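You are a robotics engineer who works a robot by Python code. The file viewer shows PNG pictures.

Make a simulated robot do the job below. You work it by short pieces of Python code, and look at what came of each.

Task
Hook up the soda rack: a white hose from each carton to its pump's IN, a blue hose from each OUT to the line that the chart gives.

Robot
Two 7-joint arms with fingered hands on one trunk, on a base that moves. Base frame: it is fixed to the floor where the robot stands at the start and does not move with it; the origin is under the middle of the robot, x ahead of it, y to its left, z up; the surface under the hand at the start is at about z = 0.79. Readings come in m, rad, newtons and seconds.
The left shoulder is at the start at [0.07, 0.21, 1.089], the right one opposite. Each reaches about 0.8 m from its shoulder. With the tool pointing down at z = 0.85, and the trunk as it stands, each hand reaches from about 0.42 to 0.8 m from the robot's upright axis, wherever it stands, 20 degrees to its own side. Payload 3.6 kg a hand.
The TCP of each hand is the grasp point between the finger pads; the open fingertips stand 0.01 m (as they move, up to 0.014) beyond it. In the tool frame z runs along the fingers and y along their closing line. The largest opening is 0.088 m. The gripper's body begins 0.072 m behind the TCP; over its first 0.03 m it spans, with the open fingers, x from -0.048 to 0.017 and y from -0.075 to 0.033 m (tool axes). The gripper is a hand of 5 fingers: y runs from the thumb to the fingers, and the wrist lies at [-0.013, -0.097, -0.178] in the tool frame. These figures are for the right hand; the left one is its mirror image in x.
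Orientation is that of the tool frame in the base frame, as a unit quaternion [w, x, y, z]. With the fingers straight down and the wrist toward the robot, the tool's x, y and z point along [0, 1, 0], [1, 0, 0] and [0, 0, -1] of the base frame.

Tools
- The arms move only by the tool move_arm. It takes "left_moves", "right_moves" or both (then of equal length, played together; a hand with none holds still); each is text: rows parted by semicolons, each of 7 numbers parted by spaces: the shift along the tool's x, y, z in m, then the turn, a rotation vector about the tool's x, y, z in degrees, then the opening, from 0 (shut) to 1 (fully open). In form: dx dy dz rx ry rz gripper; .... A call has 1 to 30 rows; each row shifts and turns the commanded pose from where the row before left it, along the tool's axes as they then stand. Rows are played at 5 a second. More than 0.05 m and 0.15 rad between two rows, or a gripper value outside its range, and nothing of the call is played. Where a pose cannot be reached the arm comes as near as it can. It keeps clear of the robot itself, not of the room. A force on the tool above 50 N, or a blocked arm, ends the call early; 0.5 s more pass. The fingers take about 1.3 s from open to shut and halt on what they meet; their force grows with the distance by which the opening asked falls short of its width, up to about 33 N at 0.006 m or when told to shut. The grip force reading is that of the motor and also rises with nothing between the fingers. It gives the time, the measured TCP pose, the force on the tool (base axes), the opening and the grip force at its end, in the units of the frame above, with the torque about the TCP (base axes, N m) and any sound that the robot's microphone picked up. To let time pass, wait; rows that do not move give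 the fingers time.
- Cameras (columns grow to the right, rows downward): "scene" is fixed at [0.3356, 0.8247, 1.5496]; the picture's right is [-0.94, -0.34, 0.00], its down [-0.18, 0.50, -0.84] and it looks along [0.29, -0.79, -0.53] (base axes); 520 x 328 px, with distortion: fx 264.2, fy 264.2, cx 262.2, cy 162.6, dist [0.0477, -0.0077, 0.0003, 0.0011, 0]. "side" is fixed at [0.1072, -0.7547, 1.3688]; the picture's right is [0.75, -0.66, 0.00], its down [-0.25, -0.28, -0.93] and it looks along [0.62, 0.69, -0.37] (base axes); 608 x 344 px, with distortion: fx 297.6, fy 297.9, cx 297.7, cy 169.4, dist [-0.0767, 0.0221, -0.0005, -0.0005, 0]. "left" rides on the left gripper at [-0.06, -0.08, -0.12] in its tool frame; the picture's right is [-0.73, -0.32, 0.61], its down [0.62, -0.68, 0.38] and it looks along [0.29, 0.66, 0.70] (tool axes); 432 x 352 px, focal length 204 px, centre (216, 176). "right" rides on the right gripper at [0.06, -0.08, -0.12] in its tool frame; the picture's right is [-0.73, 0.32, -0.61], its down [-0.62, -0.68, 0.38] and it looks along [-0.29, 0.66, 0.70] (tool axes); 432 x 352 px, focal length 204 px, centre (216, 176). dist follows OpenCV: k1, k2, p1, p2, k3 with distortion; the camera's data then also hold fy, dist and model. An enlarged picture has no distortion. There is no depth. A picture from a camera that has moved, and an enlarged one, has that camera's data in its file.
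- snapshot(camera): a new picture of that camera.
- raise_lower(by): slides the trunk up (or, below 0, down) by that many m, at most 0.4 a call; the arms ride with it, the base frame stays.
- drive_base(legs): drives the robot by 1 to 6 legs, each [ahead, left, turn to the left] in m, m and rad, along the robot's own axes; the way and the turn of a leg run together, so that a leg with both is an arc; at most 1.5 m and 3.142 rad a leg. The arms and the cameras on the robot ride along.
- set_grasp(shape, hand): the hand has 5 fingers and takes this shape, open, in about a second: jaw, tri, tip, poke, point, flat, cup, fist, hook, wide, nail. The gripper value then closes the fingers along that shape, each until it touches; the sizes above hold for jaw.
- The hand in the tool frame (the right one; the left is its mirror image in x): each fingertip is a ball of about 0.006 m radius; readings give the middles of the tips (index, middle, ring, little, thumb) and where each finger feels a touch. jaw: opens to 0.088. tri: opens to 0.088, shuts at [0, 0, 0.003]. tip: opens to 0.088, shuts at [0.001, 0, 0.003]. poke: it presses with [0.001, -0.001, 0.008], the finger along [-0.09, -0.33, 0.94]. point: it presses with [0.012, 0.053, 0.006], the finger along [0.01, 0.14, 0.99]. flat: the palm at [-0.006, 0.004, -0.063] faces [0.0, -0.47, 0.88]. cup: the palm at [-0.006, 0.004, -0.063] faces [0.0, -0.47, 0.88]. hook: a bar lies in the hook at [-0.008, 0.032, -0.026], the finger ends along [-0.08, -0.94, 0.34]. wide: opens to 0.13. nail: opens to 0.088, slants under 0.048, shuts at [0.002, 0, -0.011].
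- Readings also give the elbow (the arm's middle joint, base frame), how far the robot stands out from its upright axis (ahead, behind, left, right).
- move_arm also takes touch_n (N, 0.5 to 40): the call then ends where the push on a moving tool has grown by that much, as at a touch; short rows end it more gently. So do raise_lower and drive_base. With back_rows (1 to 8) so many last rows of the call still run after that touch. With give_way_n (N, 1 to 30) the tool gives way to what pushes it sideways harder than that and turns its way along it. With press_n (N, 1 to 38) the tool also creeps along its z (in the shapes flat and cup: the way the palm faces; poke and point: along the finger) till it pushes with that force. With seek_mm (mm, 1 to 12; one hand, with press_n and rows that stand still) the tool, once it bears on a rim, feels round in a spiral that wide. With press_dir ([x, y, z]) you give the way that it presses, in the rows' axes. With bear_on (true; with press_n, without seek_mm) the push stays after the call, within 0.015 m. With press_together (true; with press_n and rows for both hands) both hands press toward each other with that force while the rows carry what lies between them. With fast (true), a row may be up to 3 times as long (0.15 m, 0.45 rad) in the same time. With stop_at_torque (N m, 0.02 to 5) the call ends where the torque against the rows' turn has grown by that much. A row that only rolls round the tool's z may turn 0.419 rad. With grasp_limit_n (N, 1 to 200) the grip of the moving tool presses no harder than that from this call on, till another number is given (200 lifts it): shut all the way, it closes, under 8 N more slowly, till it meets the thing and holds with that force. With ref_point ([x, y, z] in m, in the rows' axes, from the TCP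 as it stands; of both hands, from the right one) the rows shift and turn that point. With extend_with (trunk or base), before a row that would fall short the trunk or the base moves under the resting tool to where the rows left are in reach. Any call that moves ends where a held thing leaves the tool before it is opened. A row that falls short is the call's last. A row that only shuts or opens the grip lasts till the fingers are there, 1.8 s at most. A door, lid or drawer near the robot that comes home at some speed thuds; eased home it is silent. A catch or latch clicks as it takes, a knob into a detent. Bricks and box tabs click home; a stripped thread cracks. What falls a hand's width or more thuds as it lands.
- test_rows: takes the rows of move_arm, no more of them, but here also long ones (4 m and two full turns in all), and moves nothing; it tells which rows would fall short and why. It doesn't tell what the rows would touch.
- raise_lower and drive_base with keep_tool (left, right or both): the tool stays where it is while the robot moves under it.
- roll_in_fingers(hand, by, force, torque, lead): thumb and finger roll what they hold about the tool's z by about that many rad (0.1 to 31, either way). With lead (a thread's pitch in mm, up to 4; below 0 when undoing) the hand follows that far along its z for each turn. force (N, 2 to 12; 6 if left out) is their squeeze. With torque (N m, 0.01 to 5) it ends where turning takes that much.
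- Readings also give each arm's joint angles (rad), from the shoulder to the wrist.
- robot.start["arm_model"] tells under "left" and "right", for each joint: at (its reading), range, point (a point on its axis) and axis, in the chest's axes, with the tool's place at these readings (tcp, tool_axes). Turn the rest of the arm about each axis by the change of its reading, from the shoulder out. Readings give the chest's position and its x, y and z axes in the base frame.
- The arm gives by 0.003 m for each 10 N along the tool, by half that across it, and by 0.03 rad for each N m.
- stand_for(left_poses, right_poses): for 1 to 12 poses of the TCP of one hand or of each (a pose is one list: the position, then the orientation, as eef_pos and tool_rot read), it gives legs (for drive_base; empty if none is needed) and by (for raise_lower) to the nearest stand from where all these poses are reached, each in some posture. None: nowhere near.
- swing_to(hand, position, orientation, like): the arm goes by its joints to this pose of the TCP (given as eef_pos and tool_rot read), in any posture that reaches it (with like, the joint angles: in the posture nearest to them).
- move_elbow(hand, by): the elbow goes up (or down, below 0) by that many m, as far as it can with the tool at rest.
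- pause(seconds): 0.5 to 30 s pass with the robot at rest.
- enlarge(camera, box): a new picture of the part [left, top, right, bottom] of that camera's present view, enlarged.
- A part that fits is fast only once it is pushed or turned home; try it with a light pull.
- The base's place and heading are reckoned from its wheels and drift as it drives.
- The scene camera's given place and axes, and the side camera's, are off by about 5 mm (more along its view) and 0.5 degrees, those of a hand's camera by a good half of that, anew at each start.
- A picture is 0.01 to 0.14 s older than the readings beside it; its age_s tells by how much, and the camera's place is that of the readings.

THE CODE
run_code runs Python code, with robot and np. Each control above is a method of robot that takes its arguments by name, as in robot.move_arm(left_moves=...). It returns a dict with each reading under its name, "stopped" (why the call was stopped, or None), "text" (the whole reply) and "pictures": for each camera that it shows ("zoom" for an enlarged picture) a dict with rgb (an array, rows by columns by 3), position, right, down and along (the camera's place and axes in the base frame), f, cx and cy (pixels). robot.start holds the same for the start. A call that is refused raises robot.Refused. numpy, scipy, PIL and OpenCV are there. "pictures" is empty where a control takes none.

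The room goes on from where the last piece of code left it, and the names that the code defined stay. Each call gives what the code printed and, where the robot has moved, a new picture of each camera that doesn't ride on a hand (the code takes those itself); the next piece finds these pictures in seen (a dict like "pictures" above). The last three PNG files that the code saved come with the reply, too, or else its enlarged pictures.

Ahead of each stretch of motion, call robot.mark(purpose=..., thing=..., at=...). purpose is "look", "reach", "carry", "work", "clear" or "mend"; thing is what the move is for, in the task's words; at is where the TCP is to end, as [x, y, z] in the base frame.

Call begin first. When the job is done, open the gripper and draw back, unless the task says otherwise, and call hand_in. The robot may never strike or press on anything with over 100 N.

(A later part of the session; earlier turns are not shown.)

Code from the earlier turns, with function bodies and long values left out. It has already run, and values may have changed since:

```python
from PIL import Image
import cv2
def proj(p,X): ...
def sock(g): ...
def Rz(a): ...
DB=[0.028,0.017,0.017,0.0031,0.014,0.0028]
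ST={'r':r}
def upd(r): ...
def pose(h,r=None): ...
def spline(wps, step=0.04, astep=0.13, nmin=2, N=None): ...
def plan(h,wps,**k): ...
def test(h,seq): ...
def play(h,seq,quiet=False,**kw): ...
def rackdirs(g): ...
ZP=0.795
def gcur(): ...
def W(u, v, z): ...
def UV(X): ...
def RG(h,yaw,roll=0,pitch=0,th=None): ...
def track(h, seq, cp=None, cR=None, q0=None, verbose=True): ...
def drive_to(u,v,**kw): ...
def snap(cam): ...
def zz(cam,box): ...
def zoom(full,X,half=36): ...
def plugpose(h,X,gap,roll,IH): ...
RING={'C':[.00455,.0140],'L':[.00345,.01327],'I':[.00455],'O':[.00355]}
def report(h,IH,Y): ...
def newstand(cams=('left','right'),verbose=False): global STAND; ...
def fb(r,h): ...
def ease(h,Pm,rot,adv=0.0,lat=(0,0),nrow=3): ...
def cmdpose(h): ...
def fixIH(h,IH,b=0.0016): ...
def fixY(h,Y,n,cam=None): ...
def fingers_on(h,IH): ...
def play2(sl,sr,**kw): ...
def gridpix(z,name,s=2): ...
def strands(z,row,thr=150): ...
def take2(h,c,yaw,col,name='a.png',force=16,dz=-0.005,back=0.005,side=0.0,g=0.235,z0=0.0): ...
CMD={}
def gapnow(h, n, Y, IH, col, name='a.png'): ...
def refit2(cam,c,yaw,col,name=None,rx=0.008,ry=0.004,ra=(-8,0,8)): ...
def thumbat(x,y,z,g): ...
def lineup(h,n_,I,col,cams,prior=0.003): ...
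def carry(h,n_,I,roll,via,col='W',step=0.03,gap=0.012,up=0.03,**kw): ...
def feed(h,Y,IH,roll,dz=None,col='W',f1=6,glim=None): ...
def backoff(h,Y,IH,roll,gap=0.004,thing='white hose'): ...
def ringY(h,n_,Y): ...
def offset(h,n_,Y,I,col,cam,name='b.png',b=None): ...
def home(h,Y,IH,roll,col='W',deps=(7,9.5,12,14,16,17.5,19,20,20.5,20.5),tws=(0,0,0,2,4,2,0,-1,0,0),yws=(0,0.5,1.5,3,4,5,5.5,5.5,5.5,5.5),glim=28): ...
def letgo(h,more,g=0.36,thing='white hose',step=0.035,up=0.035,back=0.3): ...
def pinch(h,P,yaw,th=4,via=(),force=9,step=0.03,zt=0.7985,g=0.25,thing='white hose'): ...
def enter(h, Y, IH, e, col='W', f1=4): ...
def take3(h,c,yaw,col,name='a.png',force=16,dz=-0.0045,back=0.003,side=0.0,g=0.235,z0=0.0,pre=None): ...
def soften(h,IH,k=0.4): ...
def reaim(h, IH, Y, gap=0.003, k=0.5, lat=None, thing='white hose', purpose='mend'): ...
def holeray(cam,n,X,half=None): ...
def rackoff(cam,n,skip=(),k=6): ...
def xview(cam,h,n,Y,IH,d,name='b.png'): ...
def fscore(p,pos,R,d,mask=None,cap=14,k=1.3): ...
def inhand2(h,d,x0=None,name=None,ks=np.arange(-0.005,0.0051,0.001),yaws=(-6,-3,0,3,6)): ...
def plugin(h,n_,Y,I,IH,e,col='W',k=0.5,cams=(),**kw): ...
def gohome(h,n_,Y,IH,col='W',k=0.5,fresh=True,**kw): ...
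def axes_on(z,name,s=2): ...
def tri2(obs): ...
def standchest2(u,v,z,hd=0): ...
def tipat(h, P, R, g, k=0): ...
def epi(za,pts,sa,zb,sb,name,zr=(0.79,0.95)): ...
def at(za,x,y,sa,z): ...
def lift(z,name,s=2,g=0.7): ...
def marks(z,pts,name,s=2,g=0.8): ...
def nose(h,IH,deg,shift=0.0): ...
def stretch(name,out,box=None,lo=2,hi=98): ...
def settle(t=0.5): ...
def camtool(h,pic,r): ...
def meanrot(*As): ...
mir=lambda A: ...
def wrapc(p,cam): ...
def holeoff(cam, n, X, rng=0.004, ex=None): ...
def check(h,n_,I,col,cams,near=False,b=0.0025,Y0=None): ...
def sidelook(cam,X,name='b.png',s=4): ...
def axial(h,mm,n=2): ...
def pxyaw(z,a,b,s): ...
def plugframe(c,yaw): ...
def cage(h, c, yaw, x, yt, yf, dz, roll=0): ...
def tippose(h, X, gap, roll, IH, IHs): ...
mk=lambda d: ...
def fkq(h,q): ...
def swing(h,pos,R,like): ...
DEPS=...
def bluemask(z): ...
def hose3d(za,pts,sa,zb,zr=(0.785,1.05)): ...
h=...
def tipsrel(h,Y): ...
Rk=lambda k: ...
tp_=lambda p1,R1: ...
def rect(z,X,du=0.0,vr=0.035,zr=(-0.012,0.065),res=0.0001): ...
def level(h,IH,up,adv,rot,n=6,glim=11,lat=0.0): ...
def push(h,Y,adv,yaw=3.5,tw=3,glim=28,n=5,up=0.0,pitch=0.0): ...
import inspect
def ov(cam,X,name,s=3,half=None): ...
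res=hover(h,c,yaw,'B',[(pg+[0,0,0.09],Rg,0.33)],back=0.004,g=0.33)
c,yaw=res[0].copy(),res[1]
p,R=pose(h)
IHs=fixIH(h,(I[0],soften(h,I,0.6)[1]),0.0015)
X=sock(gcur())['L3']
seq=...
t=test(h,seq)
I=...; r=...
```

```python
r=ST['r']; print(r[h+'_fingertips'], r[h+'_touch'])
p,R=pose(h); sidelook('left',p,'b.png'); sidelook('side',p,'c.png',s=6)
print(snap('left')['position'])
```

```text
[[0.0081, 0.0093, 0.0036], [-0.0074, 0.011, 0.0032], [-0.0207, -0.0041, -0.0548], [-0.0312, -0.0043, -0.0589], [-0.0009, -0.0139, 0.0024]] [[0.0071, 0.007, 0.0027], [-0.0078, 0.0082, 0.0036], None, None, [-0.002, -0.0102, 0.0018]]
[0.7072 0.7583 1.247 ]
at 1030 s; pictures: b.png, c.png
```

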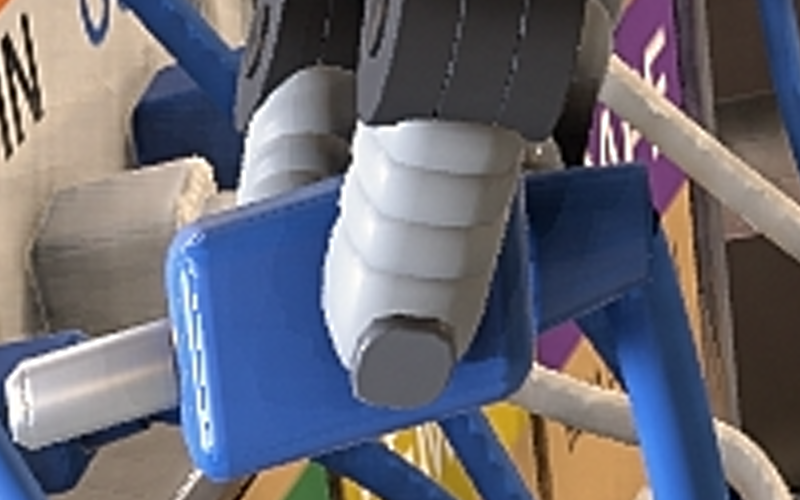

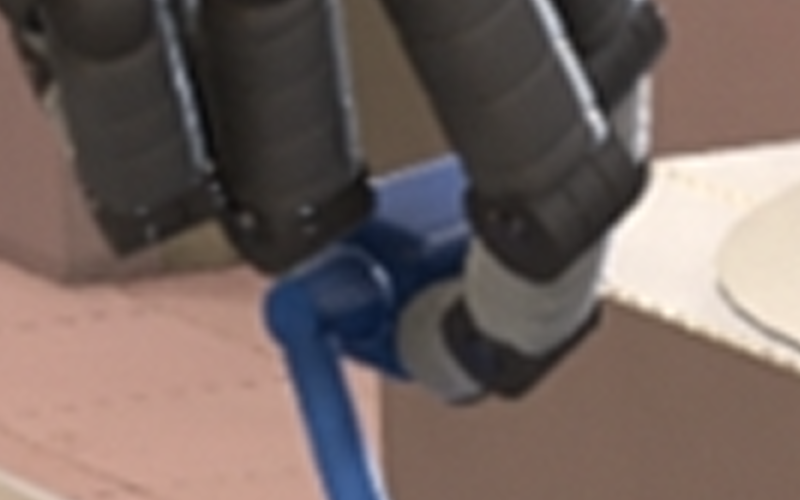

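```python
robot.mark(purpose='carry',thing='blue hose',at=plugpose(h,X,-0.014,12,IHs)[0].round(3).tolist())
r=drive_to(0.246,0.20); print(fb(r,h)); newstand()
z=zz('side',[220,90,480,260]); Image.fromarray(cv2.resize(z['rgb'].astype(np.uint8),None,fx=2,fy=2,interpolation=cv2.INTER_CUBIC)).save('b.png')
I=inhand2(h,DB,x0=I,name='a.png'); fingers_on(h,fixIH(h,I,0.0015)); print(UV(pose(h)[0]))
```

```text
drove [ 0.006 -0.445] 0 now [0.25  0.205 1.29 ] hd 0.0042 [0.2661, 0.1573, -0.147] t 1032.8 
F [ 0.4 -0.  -0.1] T [-0.02  0.02  0.  ] gf 14.0 heard None 
left ['L3']
right ['L3']
stand 15 rack moved [-0.  0.  0.] base at [0.25  0.205 1.29 ]
in hand: c [ 4.7  3.1 -4.7] rot [ 0.5 -2.1  5.1] scores [95, 78, 95, 92, 63]
   tips in plug frame (index,middle,thumb) [[3.1, -12.5, 7.0], [-10.3, -12.2, 0.5], [-3.3, 11.9, 3.5]]
[ 0.7682 -0.0394  1.1097]
at 1033 s; pictures: scene, side, b.png, a.png
```

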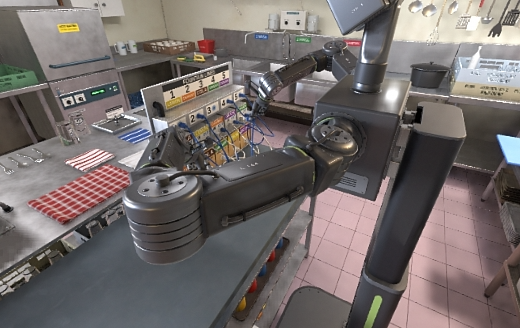

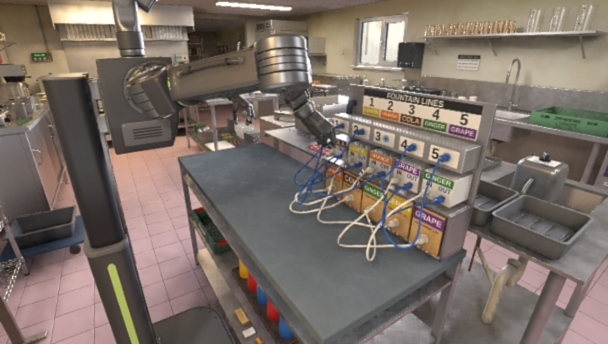

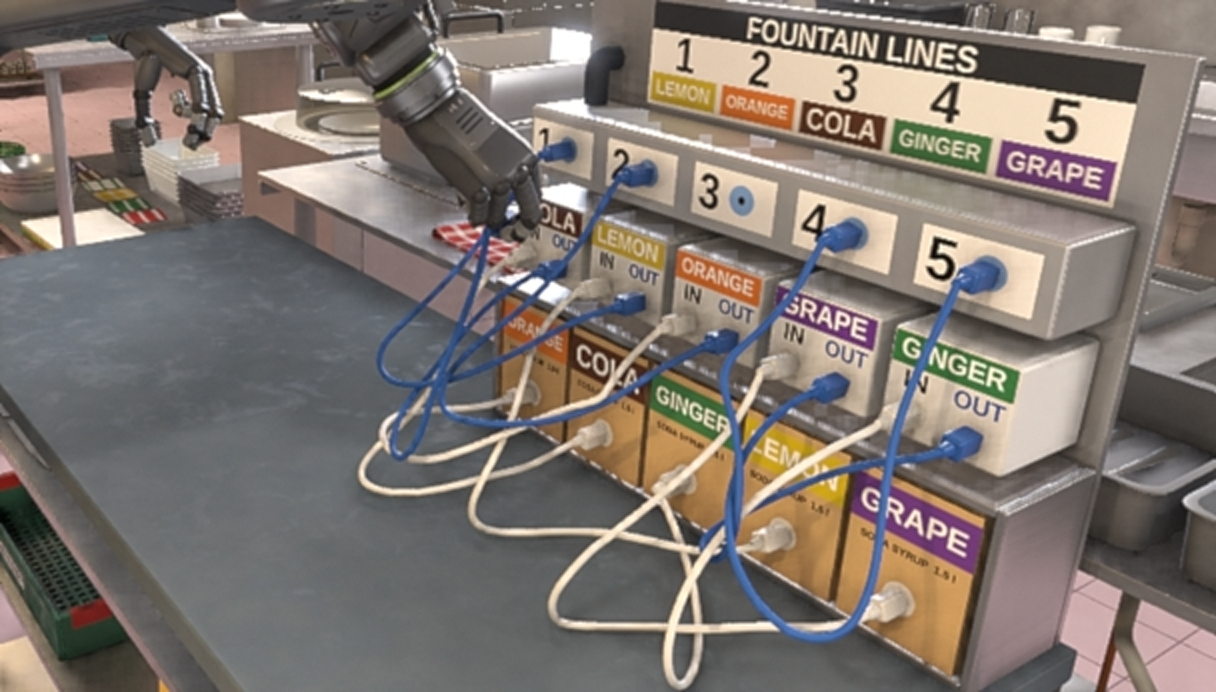

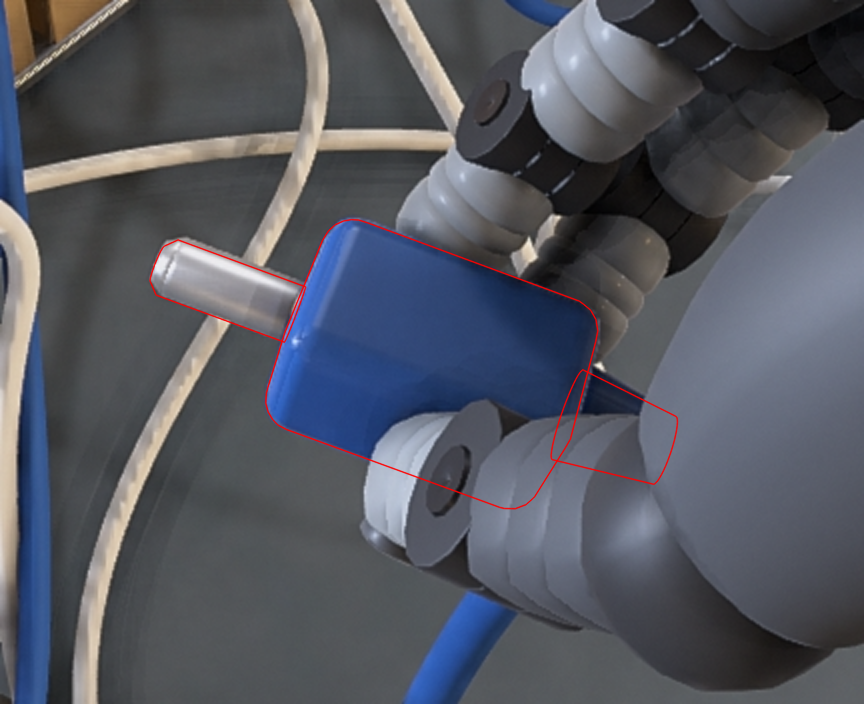

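```python
n_='L3'; X=sock(gcur())[n_]; nn,l=rackdirs(gcur())
IHs=fixIH(h,(I[0],soften(h,I,0.6)[1]),0.0015); p1,R1=plugpose(h,X,0.009,12,IHs)
seq=plan(h,[(p1-nn*0.08+l*0.008+[0,0,0.008],R1,0),(p1-nn*0.02+[0,0,0.002],R1,0),(p1,R1,0)],step=0.03,astep=0.13)
track(h,seq); t=test(h,seq); print(t[:100])
if t.startswith('every'):
    robot.mark(purpose='carry',thing='blue hose',at=plugpose(h,X,-0.014,12,IHs)[0].round(3).tolist())
    r=play(h,seq); print(fb(r,h))
    I,IH,Y,e=check(h,n_,I,'B',('left',))
```

```text
margins [13, 15, 16, 14, 17, 19, 21, 22, 22] max step 0.26 end [ 1.87  0.39 -2.31  1.    1.54 -1.19  2.45]
every row is in reach
right fingertips at the last pose, as now bent (base frame): [[0.93, -0.247, 1
r t1035.2 at [ 0.9557 -0.0846  1.1026] F [-1.2  0.   0. ] w 0.0104 gf 13.8 q [ 1.83  0.43 -2.19  1.01  1.44 -1.25  2.44] chest z 1.288 
    {'right_touch': [[8, 8, 3], [-8, 8, 2], None, None, [1, -10, 3]]}
   off aim [ 0.8 -3.4 -2.7] [ 0.06  0.14 -0.1 ]
F [-1.2  0.   0. ] T [-0.01 -0.   -0.01] gf 13.8 heard None 
in hand: c [ 4.4  3.4 -3.9] rot [ 4.1 -2.3  3.5] scores [69, 57, 70, 69, 55]
   own hole [ 0.1  2.3 -0.7] 0.111
   cross own hole [2.2 1.5 0.9] 0.155
xview left shift 0.1 nose down 1.4 tip sd 0.3 score 55 median 30
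   tips in plug frame (index,middle,thumb) [[2.8, -12.6, 5.9], [-9.6, -13.7, 1.1], [-3.2, 11.0, 1.2]]
tip-socket [-8.  -5.1 -0. ] axis deg [-0.4 -0.3]
at 1035 s; pictures: scene, side, a.png, b.png, c.png
```

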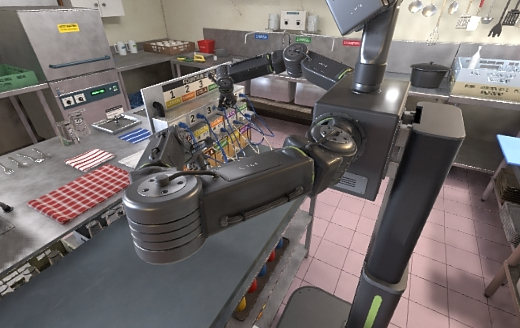

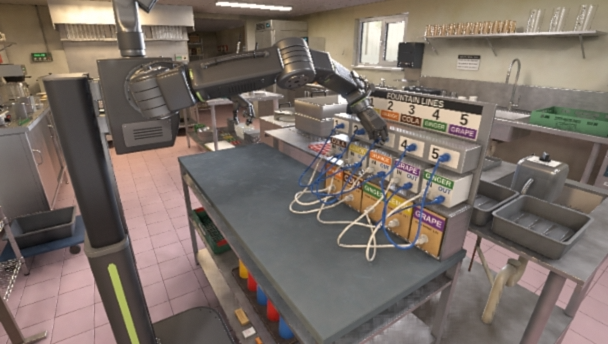

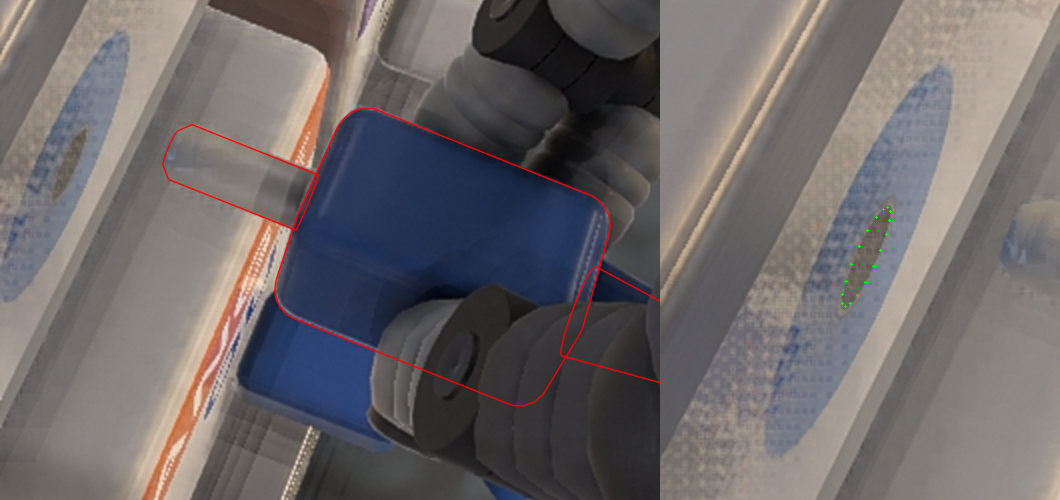

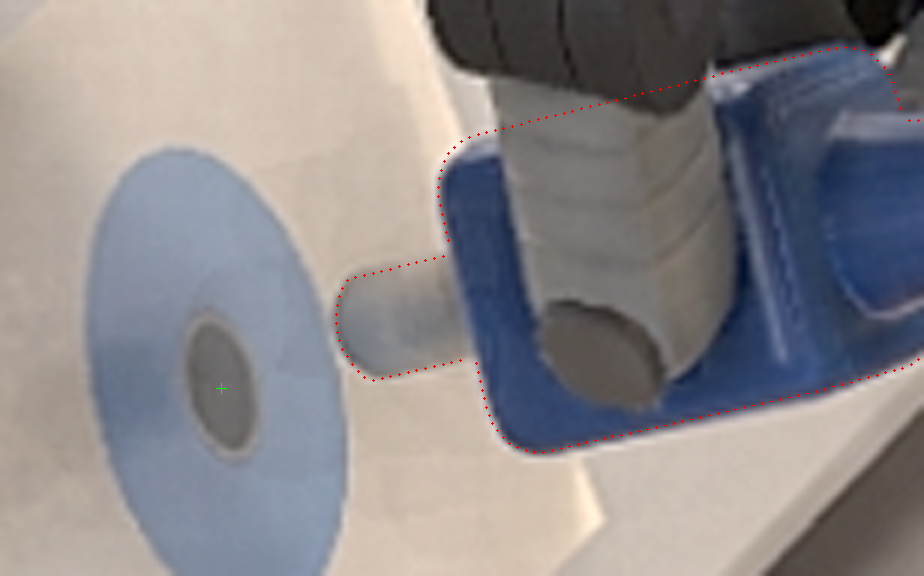

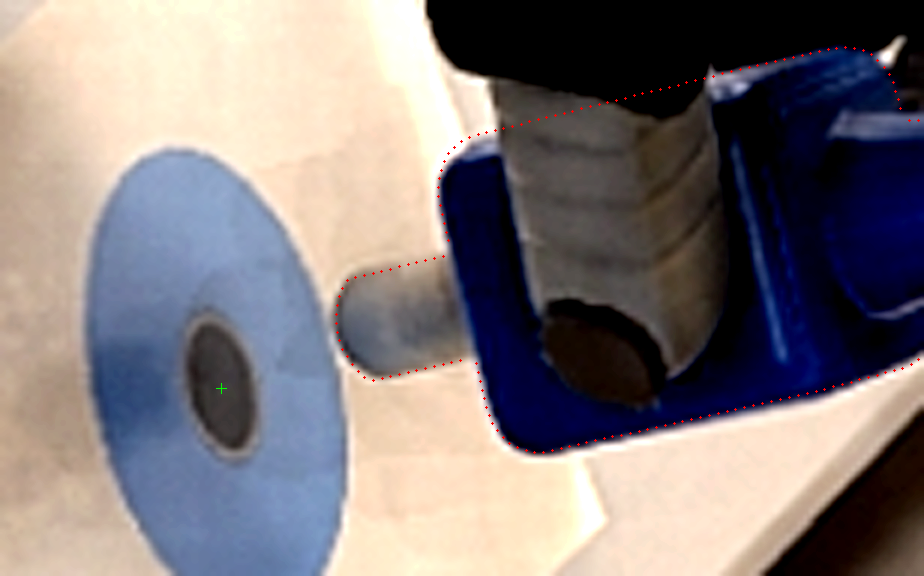

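```python
reaim(h,IH,Y,gap=0.0035,k=0,thing='blue hose',purpose='work')
I,IH,Y,e=check(h,n_,I,'B',('left',))
```

```text
r t1037.0 at [ 0.9585 -0.0787  1.1035] F [0.1 0.1 0.2] w 0.0109 gf 14.3 q [ 1.82  0.41 -2.18  0.98  1.44 -1.25  2.44] chest z 1.288 
    {'right_touch': [[7, 7, 4], [-6, 7, 2], None, None, [0, -10, 3]]}
   off aim [-1.6  1.   0.9] [-0.03 -0.01  0.11]
in hand: c [ 4.8  3.5 -3.4] rot [ 2.5 -2.4  2.5] scores [76, 79, 63, 74, 54]
   own hole [-0.8  2.4 -1. ] 0.109
   cross own hole [-1.1 -1.4  1.7] 0.08
xview left shift 2.1 nose down 2.2 tip sd 0.9 score 37 median 24
   tips in plug frame (index,middle,thumb) [[2.2, -11.8, 5.5], [-9.4, -13.6, 0.0], [-3.9, 11.9, 2.7]]
tip-socket [-3.9 -0.6 -0.6] axis deg [-1.5 -1.2]
at 1037 s; pictures: scene, side, a.png, b.png, c.png
```

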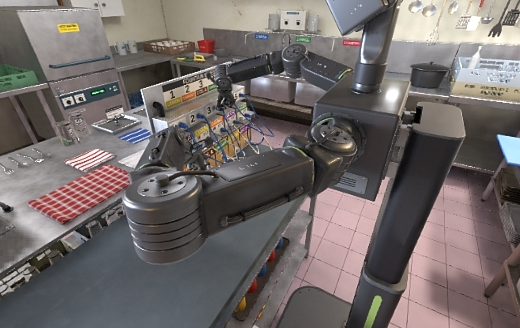

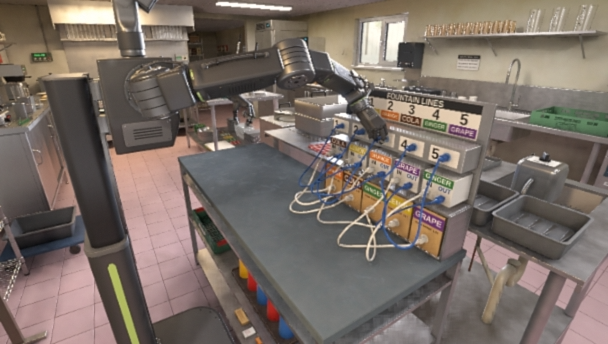

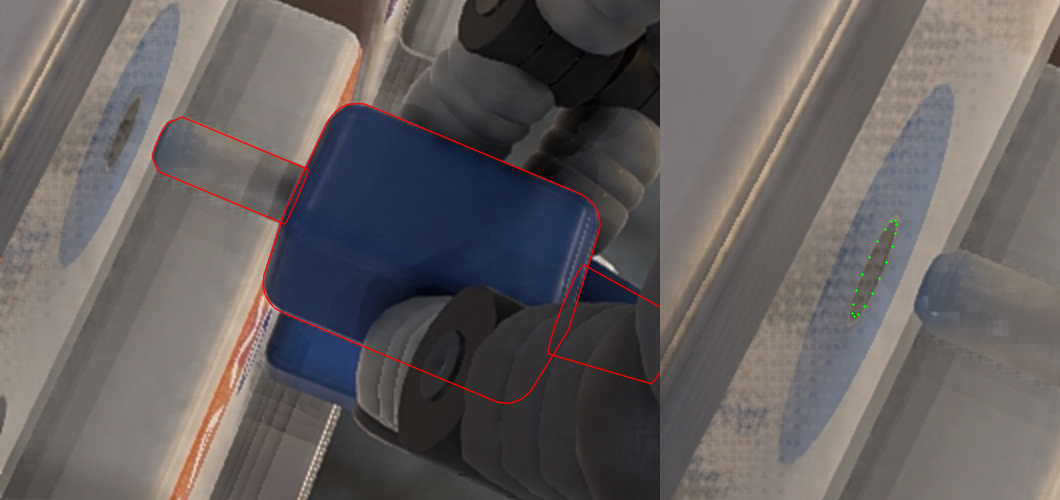

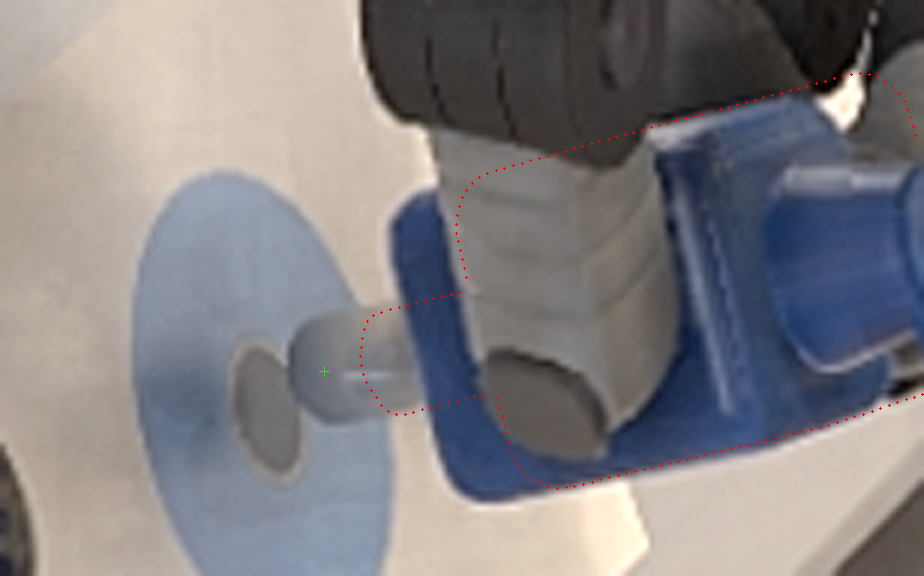

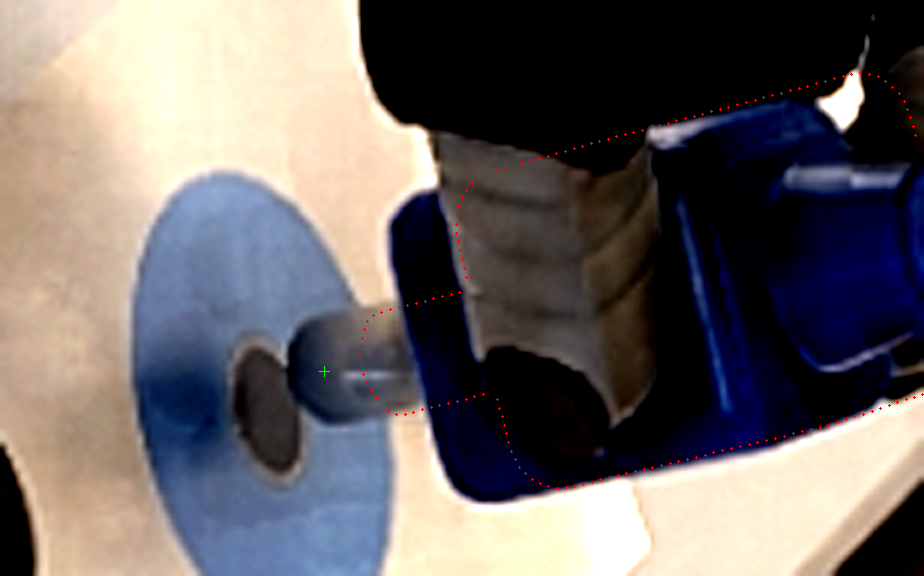

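```python
import dis
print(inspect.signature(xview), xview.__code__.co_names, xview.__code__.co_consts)
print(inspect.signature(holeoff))
Yl=X+Rz(gcur()[2])@np.array([0.1,2.3,-0.7])*0.001
print(UV(X),UV(Y),UV(Yl))
full=snap('left'); z=zoom(full,Y,36); s=5
im=cv2.resize(z['rgb'].astype(np.uint8),None,fx=s,fy=s,interpolation=cv2.INTER_CUBIC); x,y=(proj(z,Y)*s).astype(int)
crop=im[y-250:y+250,x-400:x+400].copy(); 
for gx in range(0,800,50): cv2.line(crop,(gx,0),(gx,8),(255,0,0),1)
for gy in range(0,500,50): cv2.line(crop,(0,gy),(8,gy),(255,0,0),1)
Image.fromarray(crop).save('b.png')
for d_,nm in((nn,'n'),(l,'l'),(np.array([0,0,1.]),'z')): print(nm,((proj(z,Y+d_*0.001)-proj(z,Y))*s).round(2))
```

```text
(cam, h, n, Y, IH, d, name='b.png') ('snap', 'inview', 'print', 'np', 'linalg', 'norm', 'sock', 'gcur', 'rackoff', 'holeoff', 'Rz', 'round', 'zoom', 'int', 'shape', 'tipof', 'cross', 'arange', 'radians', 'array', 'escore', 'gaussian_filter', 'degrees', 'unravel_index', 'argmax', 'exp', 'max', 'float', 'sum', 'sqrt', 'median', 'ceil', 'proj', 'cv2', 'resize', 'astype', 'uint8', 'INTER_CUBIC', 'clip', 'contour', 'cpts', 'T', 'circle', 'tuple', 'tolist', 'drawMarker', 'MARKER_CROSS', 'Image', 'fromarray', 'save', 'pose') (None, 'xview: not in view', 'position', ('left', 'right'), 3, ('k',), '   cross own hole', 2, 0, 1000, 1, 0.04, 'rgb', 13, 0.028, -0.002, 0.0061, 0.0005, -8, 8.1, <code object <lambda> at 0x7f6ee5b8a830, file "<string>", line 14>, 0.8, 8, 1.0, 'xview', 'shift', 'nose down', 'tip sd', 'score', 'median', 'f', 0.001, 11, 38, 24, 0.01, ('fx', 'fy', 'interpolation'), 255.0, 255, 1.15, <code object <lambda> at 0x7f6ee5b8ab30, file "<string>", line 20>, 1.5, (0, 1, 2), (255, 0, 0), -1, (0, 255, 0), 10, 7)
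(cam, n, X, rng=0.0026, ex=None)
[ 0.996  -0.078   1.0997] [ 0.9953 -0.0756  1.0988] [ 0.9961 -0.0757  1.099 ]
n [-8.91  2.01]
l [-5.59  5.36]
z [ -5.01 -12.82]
at 1037 s; pictures: b.png
```

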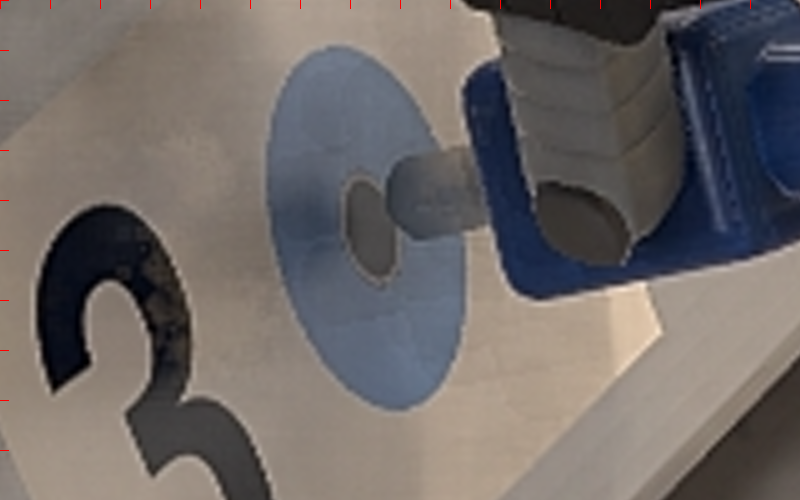

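```python
zl=z; sl=s
full=snap('right'); zr=zoom(full,Y,36); sr=2
im=cv2.resize(zr['rgb'].astype(np.uint8),None,fx=sr,fy=sr,interpolation=cv2.INTER_CUBIC).astype(float)
im=np.clip((im-50)*2.2,0,255).astype(np.uint8)
p,R=pose(h); tip=p+R@(I[0]+I[1]@np.array([0.028,0,0])); q=proj(zr,tip)*sr+0.5; cv2.drawMarker(im,tuple(map(int,q)),(255,0,0),cv2.MARKER_CROSS,12); print('tip px',q,'Y px',proj(zr,Y)*sr+0.5)
a=np.linspace(0,2*np.pi,40,endpoint=False)
for rad in (RING['L'][0],RING['L'][1]):
    for q in np.round(proj(zr,Y+rad*(np.cos(a)[:,None]*l+np.sin(a)[:,None]*np.array([0,0,1.])))*sr+0.5).astype(int): cv2.circle(im,tuple(map(int,q)),1,(0,255,0),-1)
Image.fromarray(im).save('a.png'); print(RING, UV(tip), UV(Y))
for d_,nm in((nn,'n'),(l,'l'),(np.array([0,0,1.]),'z')): print(nm,((proj(zr,Y+d_*0.001)-proj(zr,Y))*sr).round(2))
```

```text
tip px [495.505  381.4789] Y px [444.2805 367.7102]
{'C': [0.00455, 0.014], 'L': [0.00345, 0.01327], 'I': [0.00455], 'O': [0.00355]} [ 0.9914 -0.0752  1.1011] [ 0.9953 -0.0756  1.0988]
n [-13.88  -5.48]
l [-6.49 12.9 ]
z [-0.32 -5.47]
at 1037 s; pictures: a.png
```

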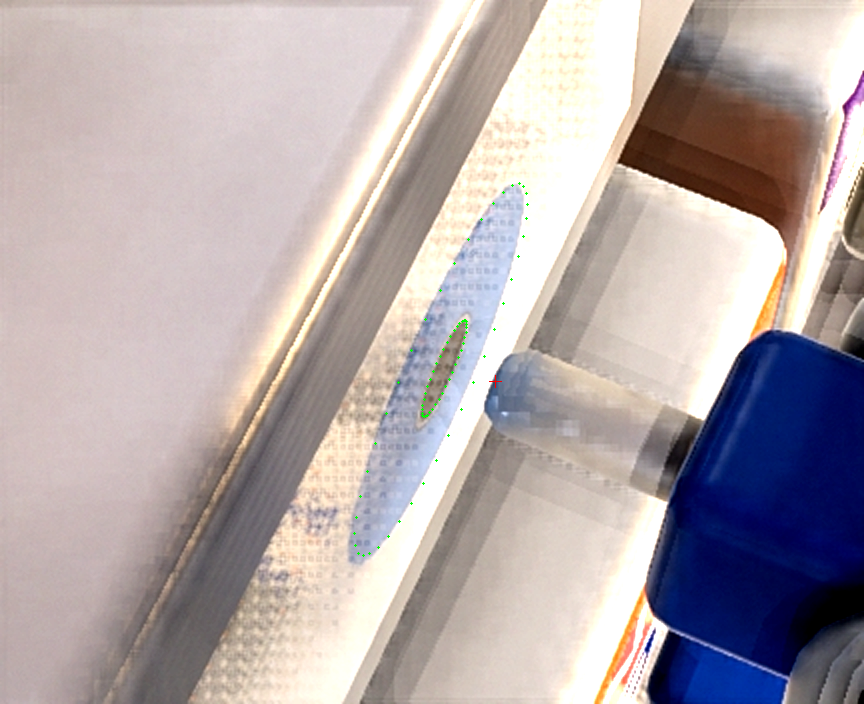

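```python
p,R=pose(h); A=Rz(gcur()[2]); tgt=Y+A@np.array([-3.9,-0.15,1.25])*0.001
IH=(I[0]+R.T@(tgt-tip),I[1]); e=report(h,IH,Y)
ok=enter(h,Y,IH,e,'B'); print(ok)
ov('left',Y,'b.png',s=4); ov('right',Y,'a.png',s=2,half=60)
```

```text
tip-socket [-3.9 -0.1  1.2] axis deg [-0.8  0.9]
tip-socket [ 4.6 -1.   0.4] axis deg [-0.9  0.8]
   F [-1.3 -0.8  0.2] T [-0.01  0.05  0.01] gf 14.4 heard None 
True
at 1038 s; pictures: scene, side, b.png, a.png
```

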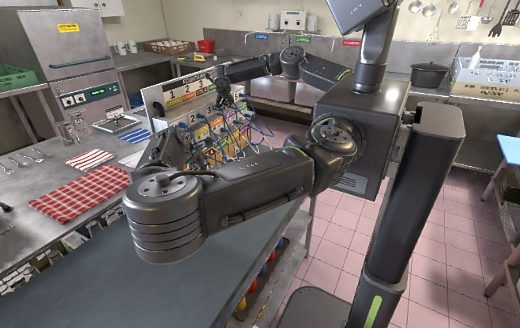

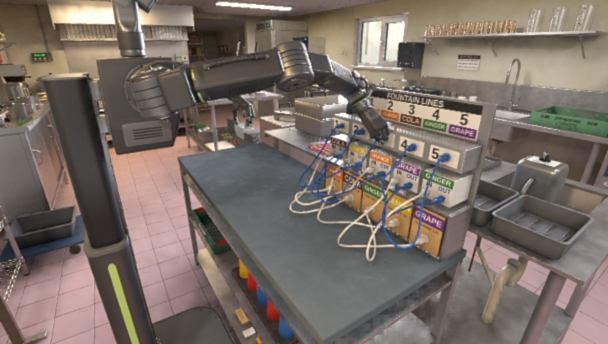

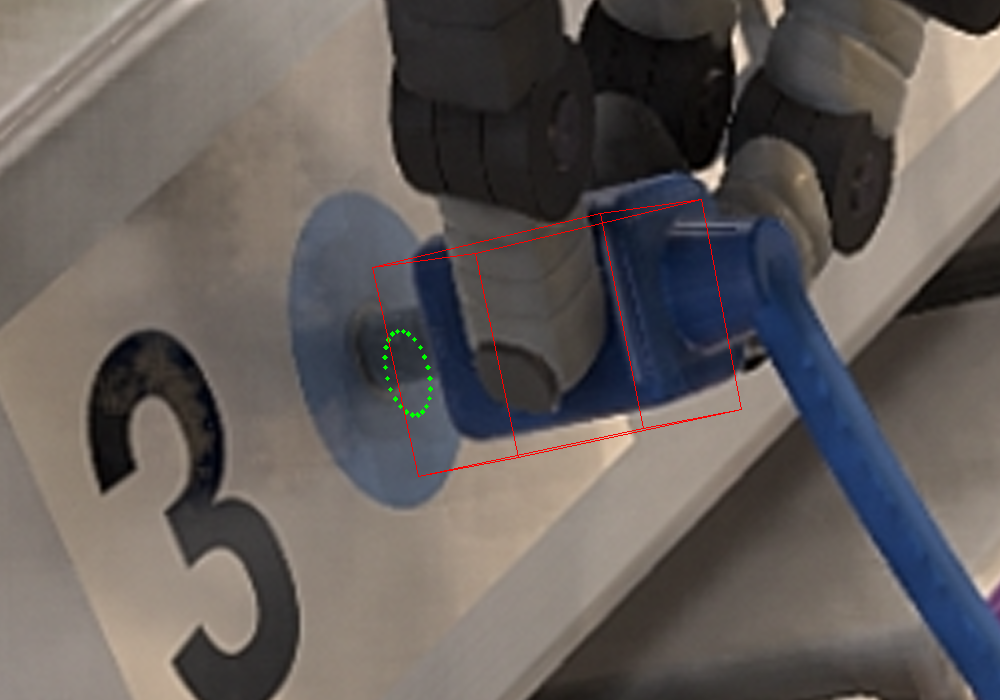

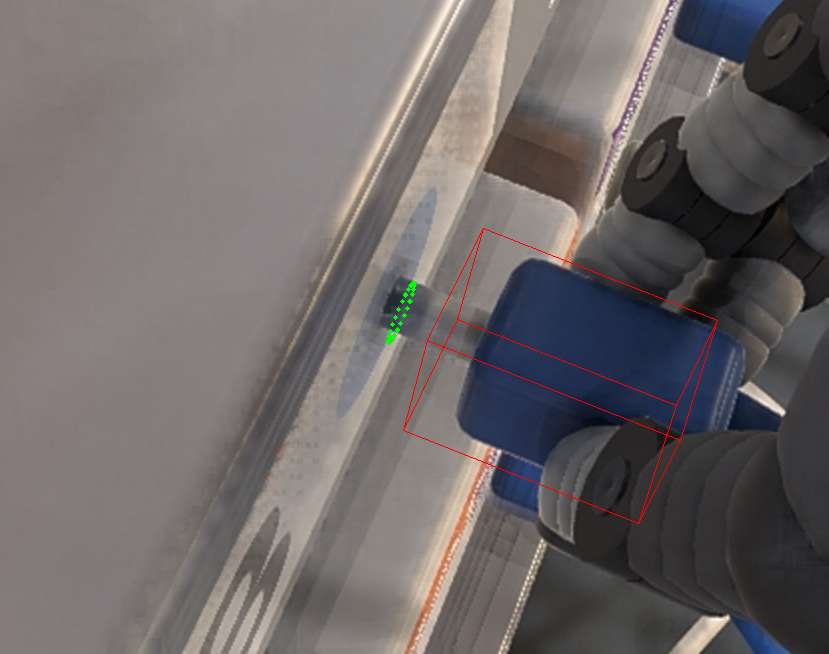

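```python
Pm=Y+nn*0.005
ok=gohome(h,n_,Y,IH,'B',k=0.5,fresh=False,glim=28,**DEPS); tipsrel(h,Y)
ov('left',Y,'b.png',s=4); ov('right',Y,'a.png',s=2,half=60)
```

```text
camera over by -1005.5 tilt 0.0
   F [-9.9  0.5  0.2] T [0.04 0.04 0.06] gf 28.1 heard snap  t 1041.1
   M [ 0.041 -0.021  0.003] cam u 0.9933
   gap -0.6 side -1.5 yaw 0.5
snap
tips [[-9.8, -15.5, 3.4], [-21.9, -13.9, -0.9], [-15.0, 8.4, 6.0]]
touch [[-11.1, -11.5, 4.2], [-21.3, -10.6, 0.6], None, None, [-15.6, 5.3, 4.6]]
(array([-9.8905,  0.5181,  0.2   ]), array([ 0.0408, -0.0206,  0.0035])) [1.717, 0.271, -2.133, 0.648, 1.482, -1.292, 2.307]
at 1041 s; pictures: scene, side, b.png, a.png
```

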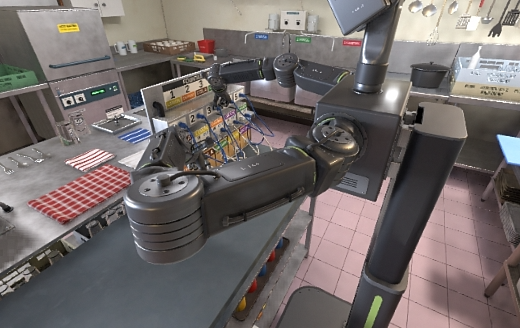

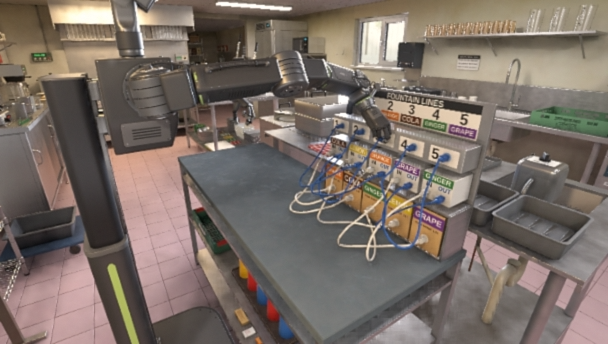

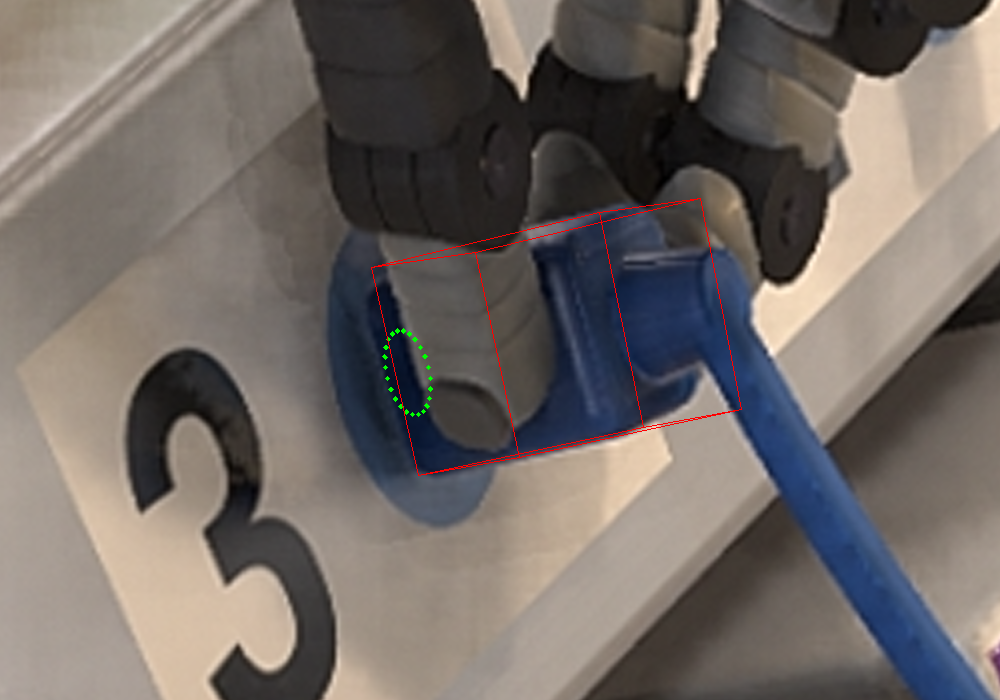

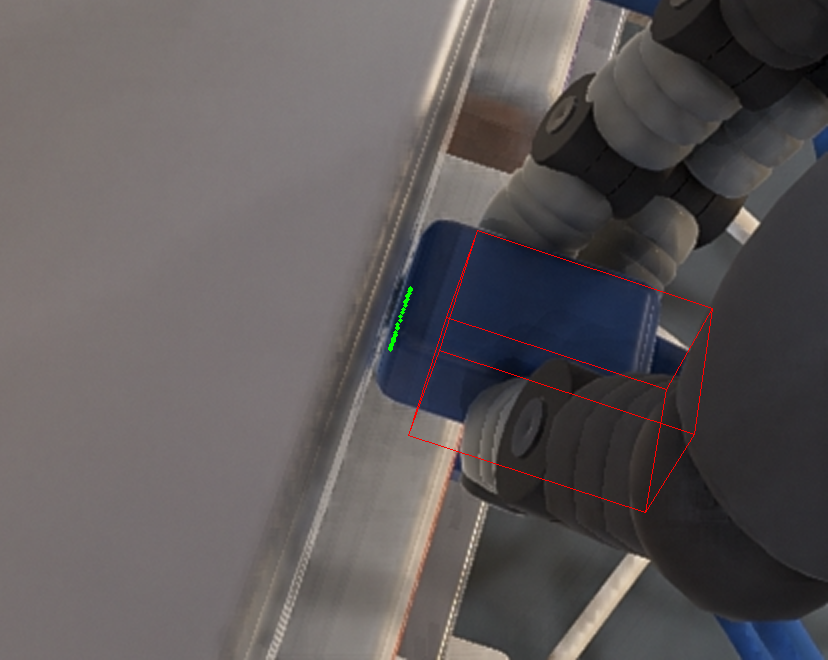

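```python
r=ease(h,Pm,np.array([0,0,-0.8]),adv=4.0,nrow=2); tipsrel(h,Y)
ov('left',Y,'b.png',s=4); ov('right',Y,'a.png',s=2,half=60)
```

```text
F [-14.8  -0.   -0.5] M [ 0.012 -0.091  0.008] heard None [[4, 7, 3], [-7, 8, 2], None, None, [-4, -9, 2]]
tips [[-7.9, -15.1, 2.8], [-20.0, -13.4, -1.5], [-14.1, 9.4, 4.4]]
touch [[-8.4, -11.2, 3.3], [-19.0, -10.0, -0.9], None, None, [-14.3, 5.7, 4.4]]
(array([-14.793 ,  -0.0356,  -0.49  ]), array([ 0.0122, -0.0906,  0.0075])) [1.7, 0.241, -2.126, 0.579, 1.491, -1.3, 2.276]
at 1042 s; pictures: scene, side, b.png, a.png
```

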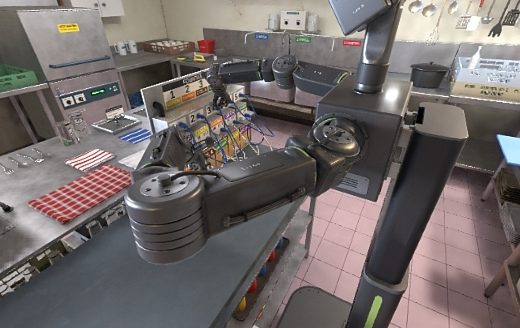

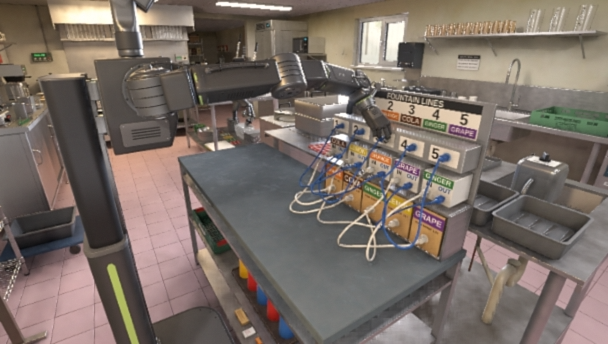

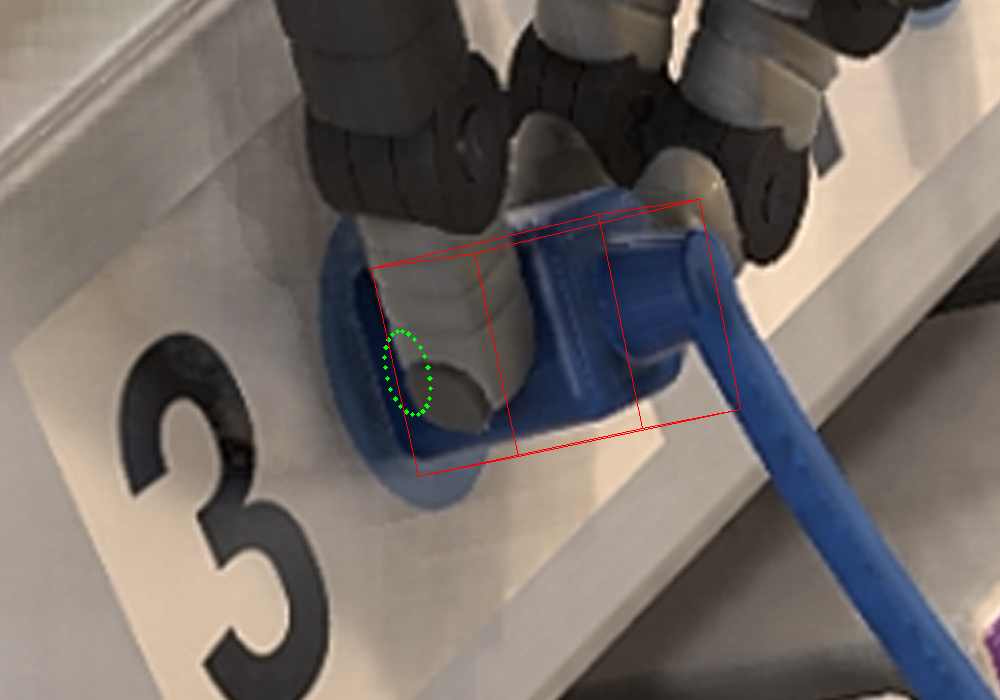

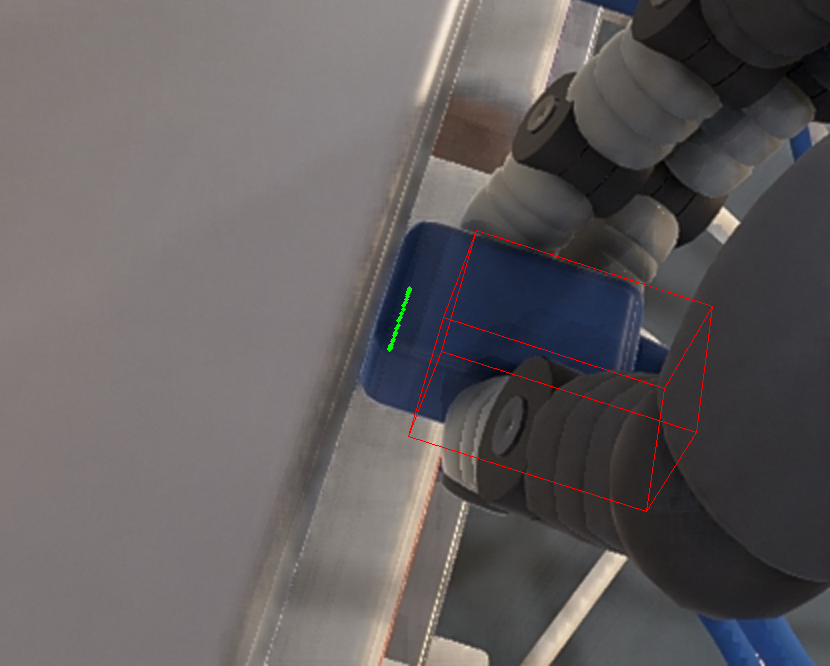

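```python
r=letgo(h,[(W(0.88,-0.085,1.16),RG(h,12,10),0.5),(W(0.79,-0.075,1.15),RG(h,32,8),0.8),(W(0.71,-0.06,1.12),RG(h,46,6),1.0)],thing='blue hose')
if r is not None:
    print(fb(r,h), r['left_opening'] if 'left_opening' in r else [k for k in r if 'left' in k])
    z=zz('side',[270,90,490,275]); Image.fromarray(cv2.resize(z['rgb'].astype(np.uint8),None,fx=2.5,fy=2.5,interpolation=cv2.INTER_CUBIC)).save('b.png')
    Image.fromarray(cv2.resize(snap('right')['rgb'].astype(np.uint8),None,fx=2,fy=2,interpolation=cv2.INTER_CUBIC)).save('a.png')
    Image.fromarray(cv2.resize(snap('left')['rgb'].astype(np.uint8),None,fx=2,fy=2,interpolation=cv2.INTER_CUBIC)).save('c.png')
```

```text
margins [13, 14, 16, 15, 18, 22, 22, 22, 21, 20, 20, 19, 14] max step 0.3 end [ 2.3   1.27 -2.4   2.36  0.93 -1.14  2.19]
r t1045.9 at [ 0.7081 -0.0577  1.1179] F [-0.4 -0.4  0.2] w 0.083 gf 0.0 q [ 2.15  1.32 -2.26  2.39  0.88 -1.19  2.19] chest z 1.293 
   off aim [-1.5  2.6 -2.1] [ 0.08 -0.36 -0.32]
F [-0.4 -0.4  0.2] T [-0.    0.02  0.01] gf 0.0 heard None  ['left_eef_pos', 'left_tool_rot', 'left_contact_force', 'left_wrist_torque', 'left_gripper_width', 'left_grip_force', 'left_shape', 'left_fingertips', 'left_joint angles', 'left_elbow', 'trunk travel left (down, up)']
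at 1046 s; pictures: scene, side, b.png, a.png, c.png
```

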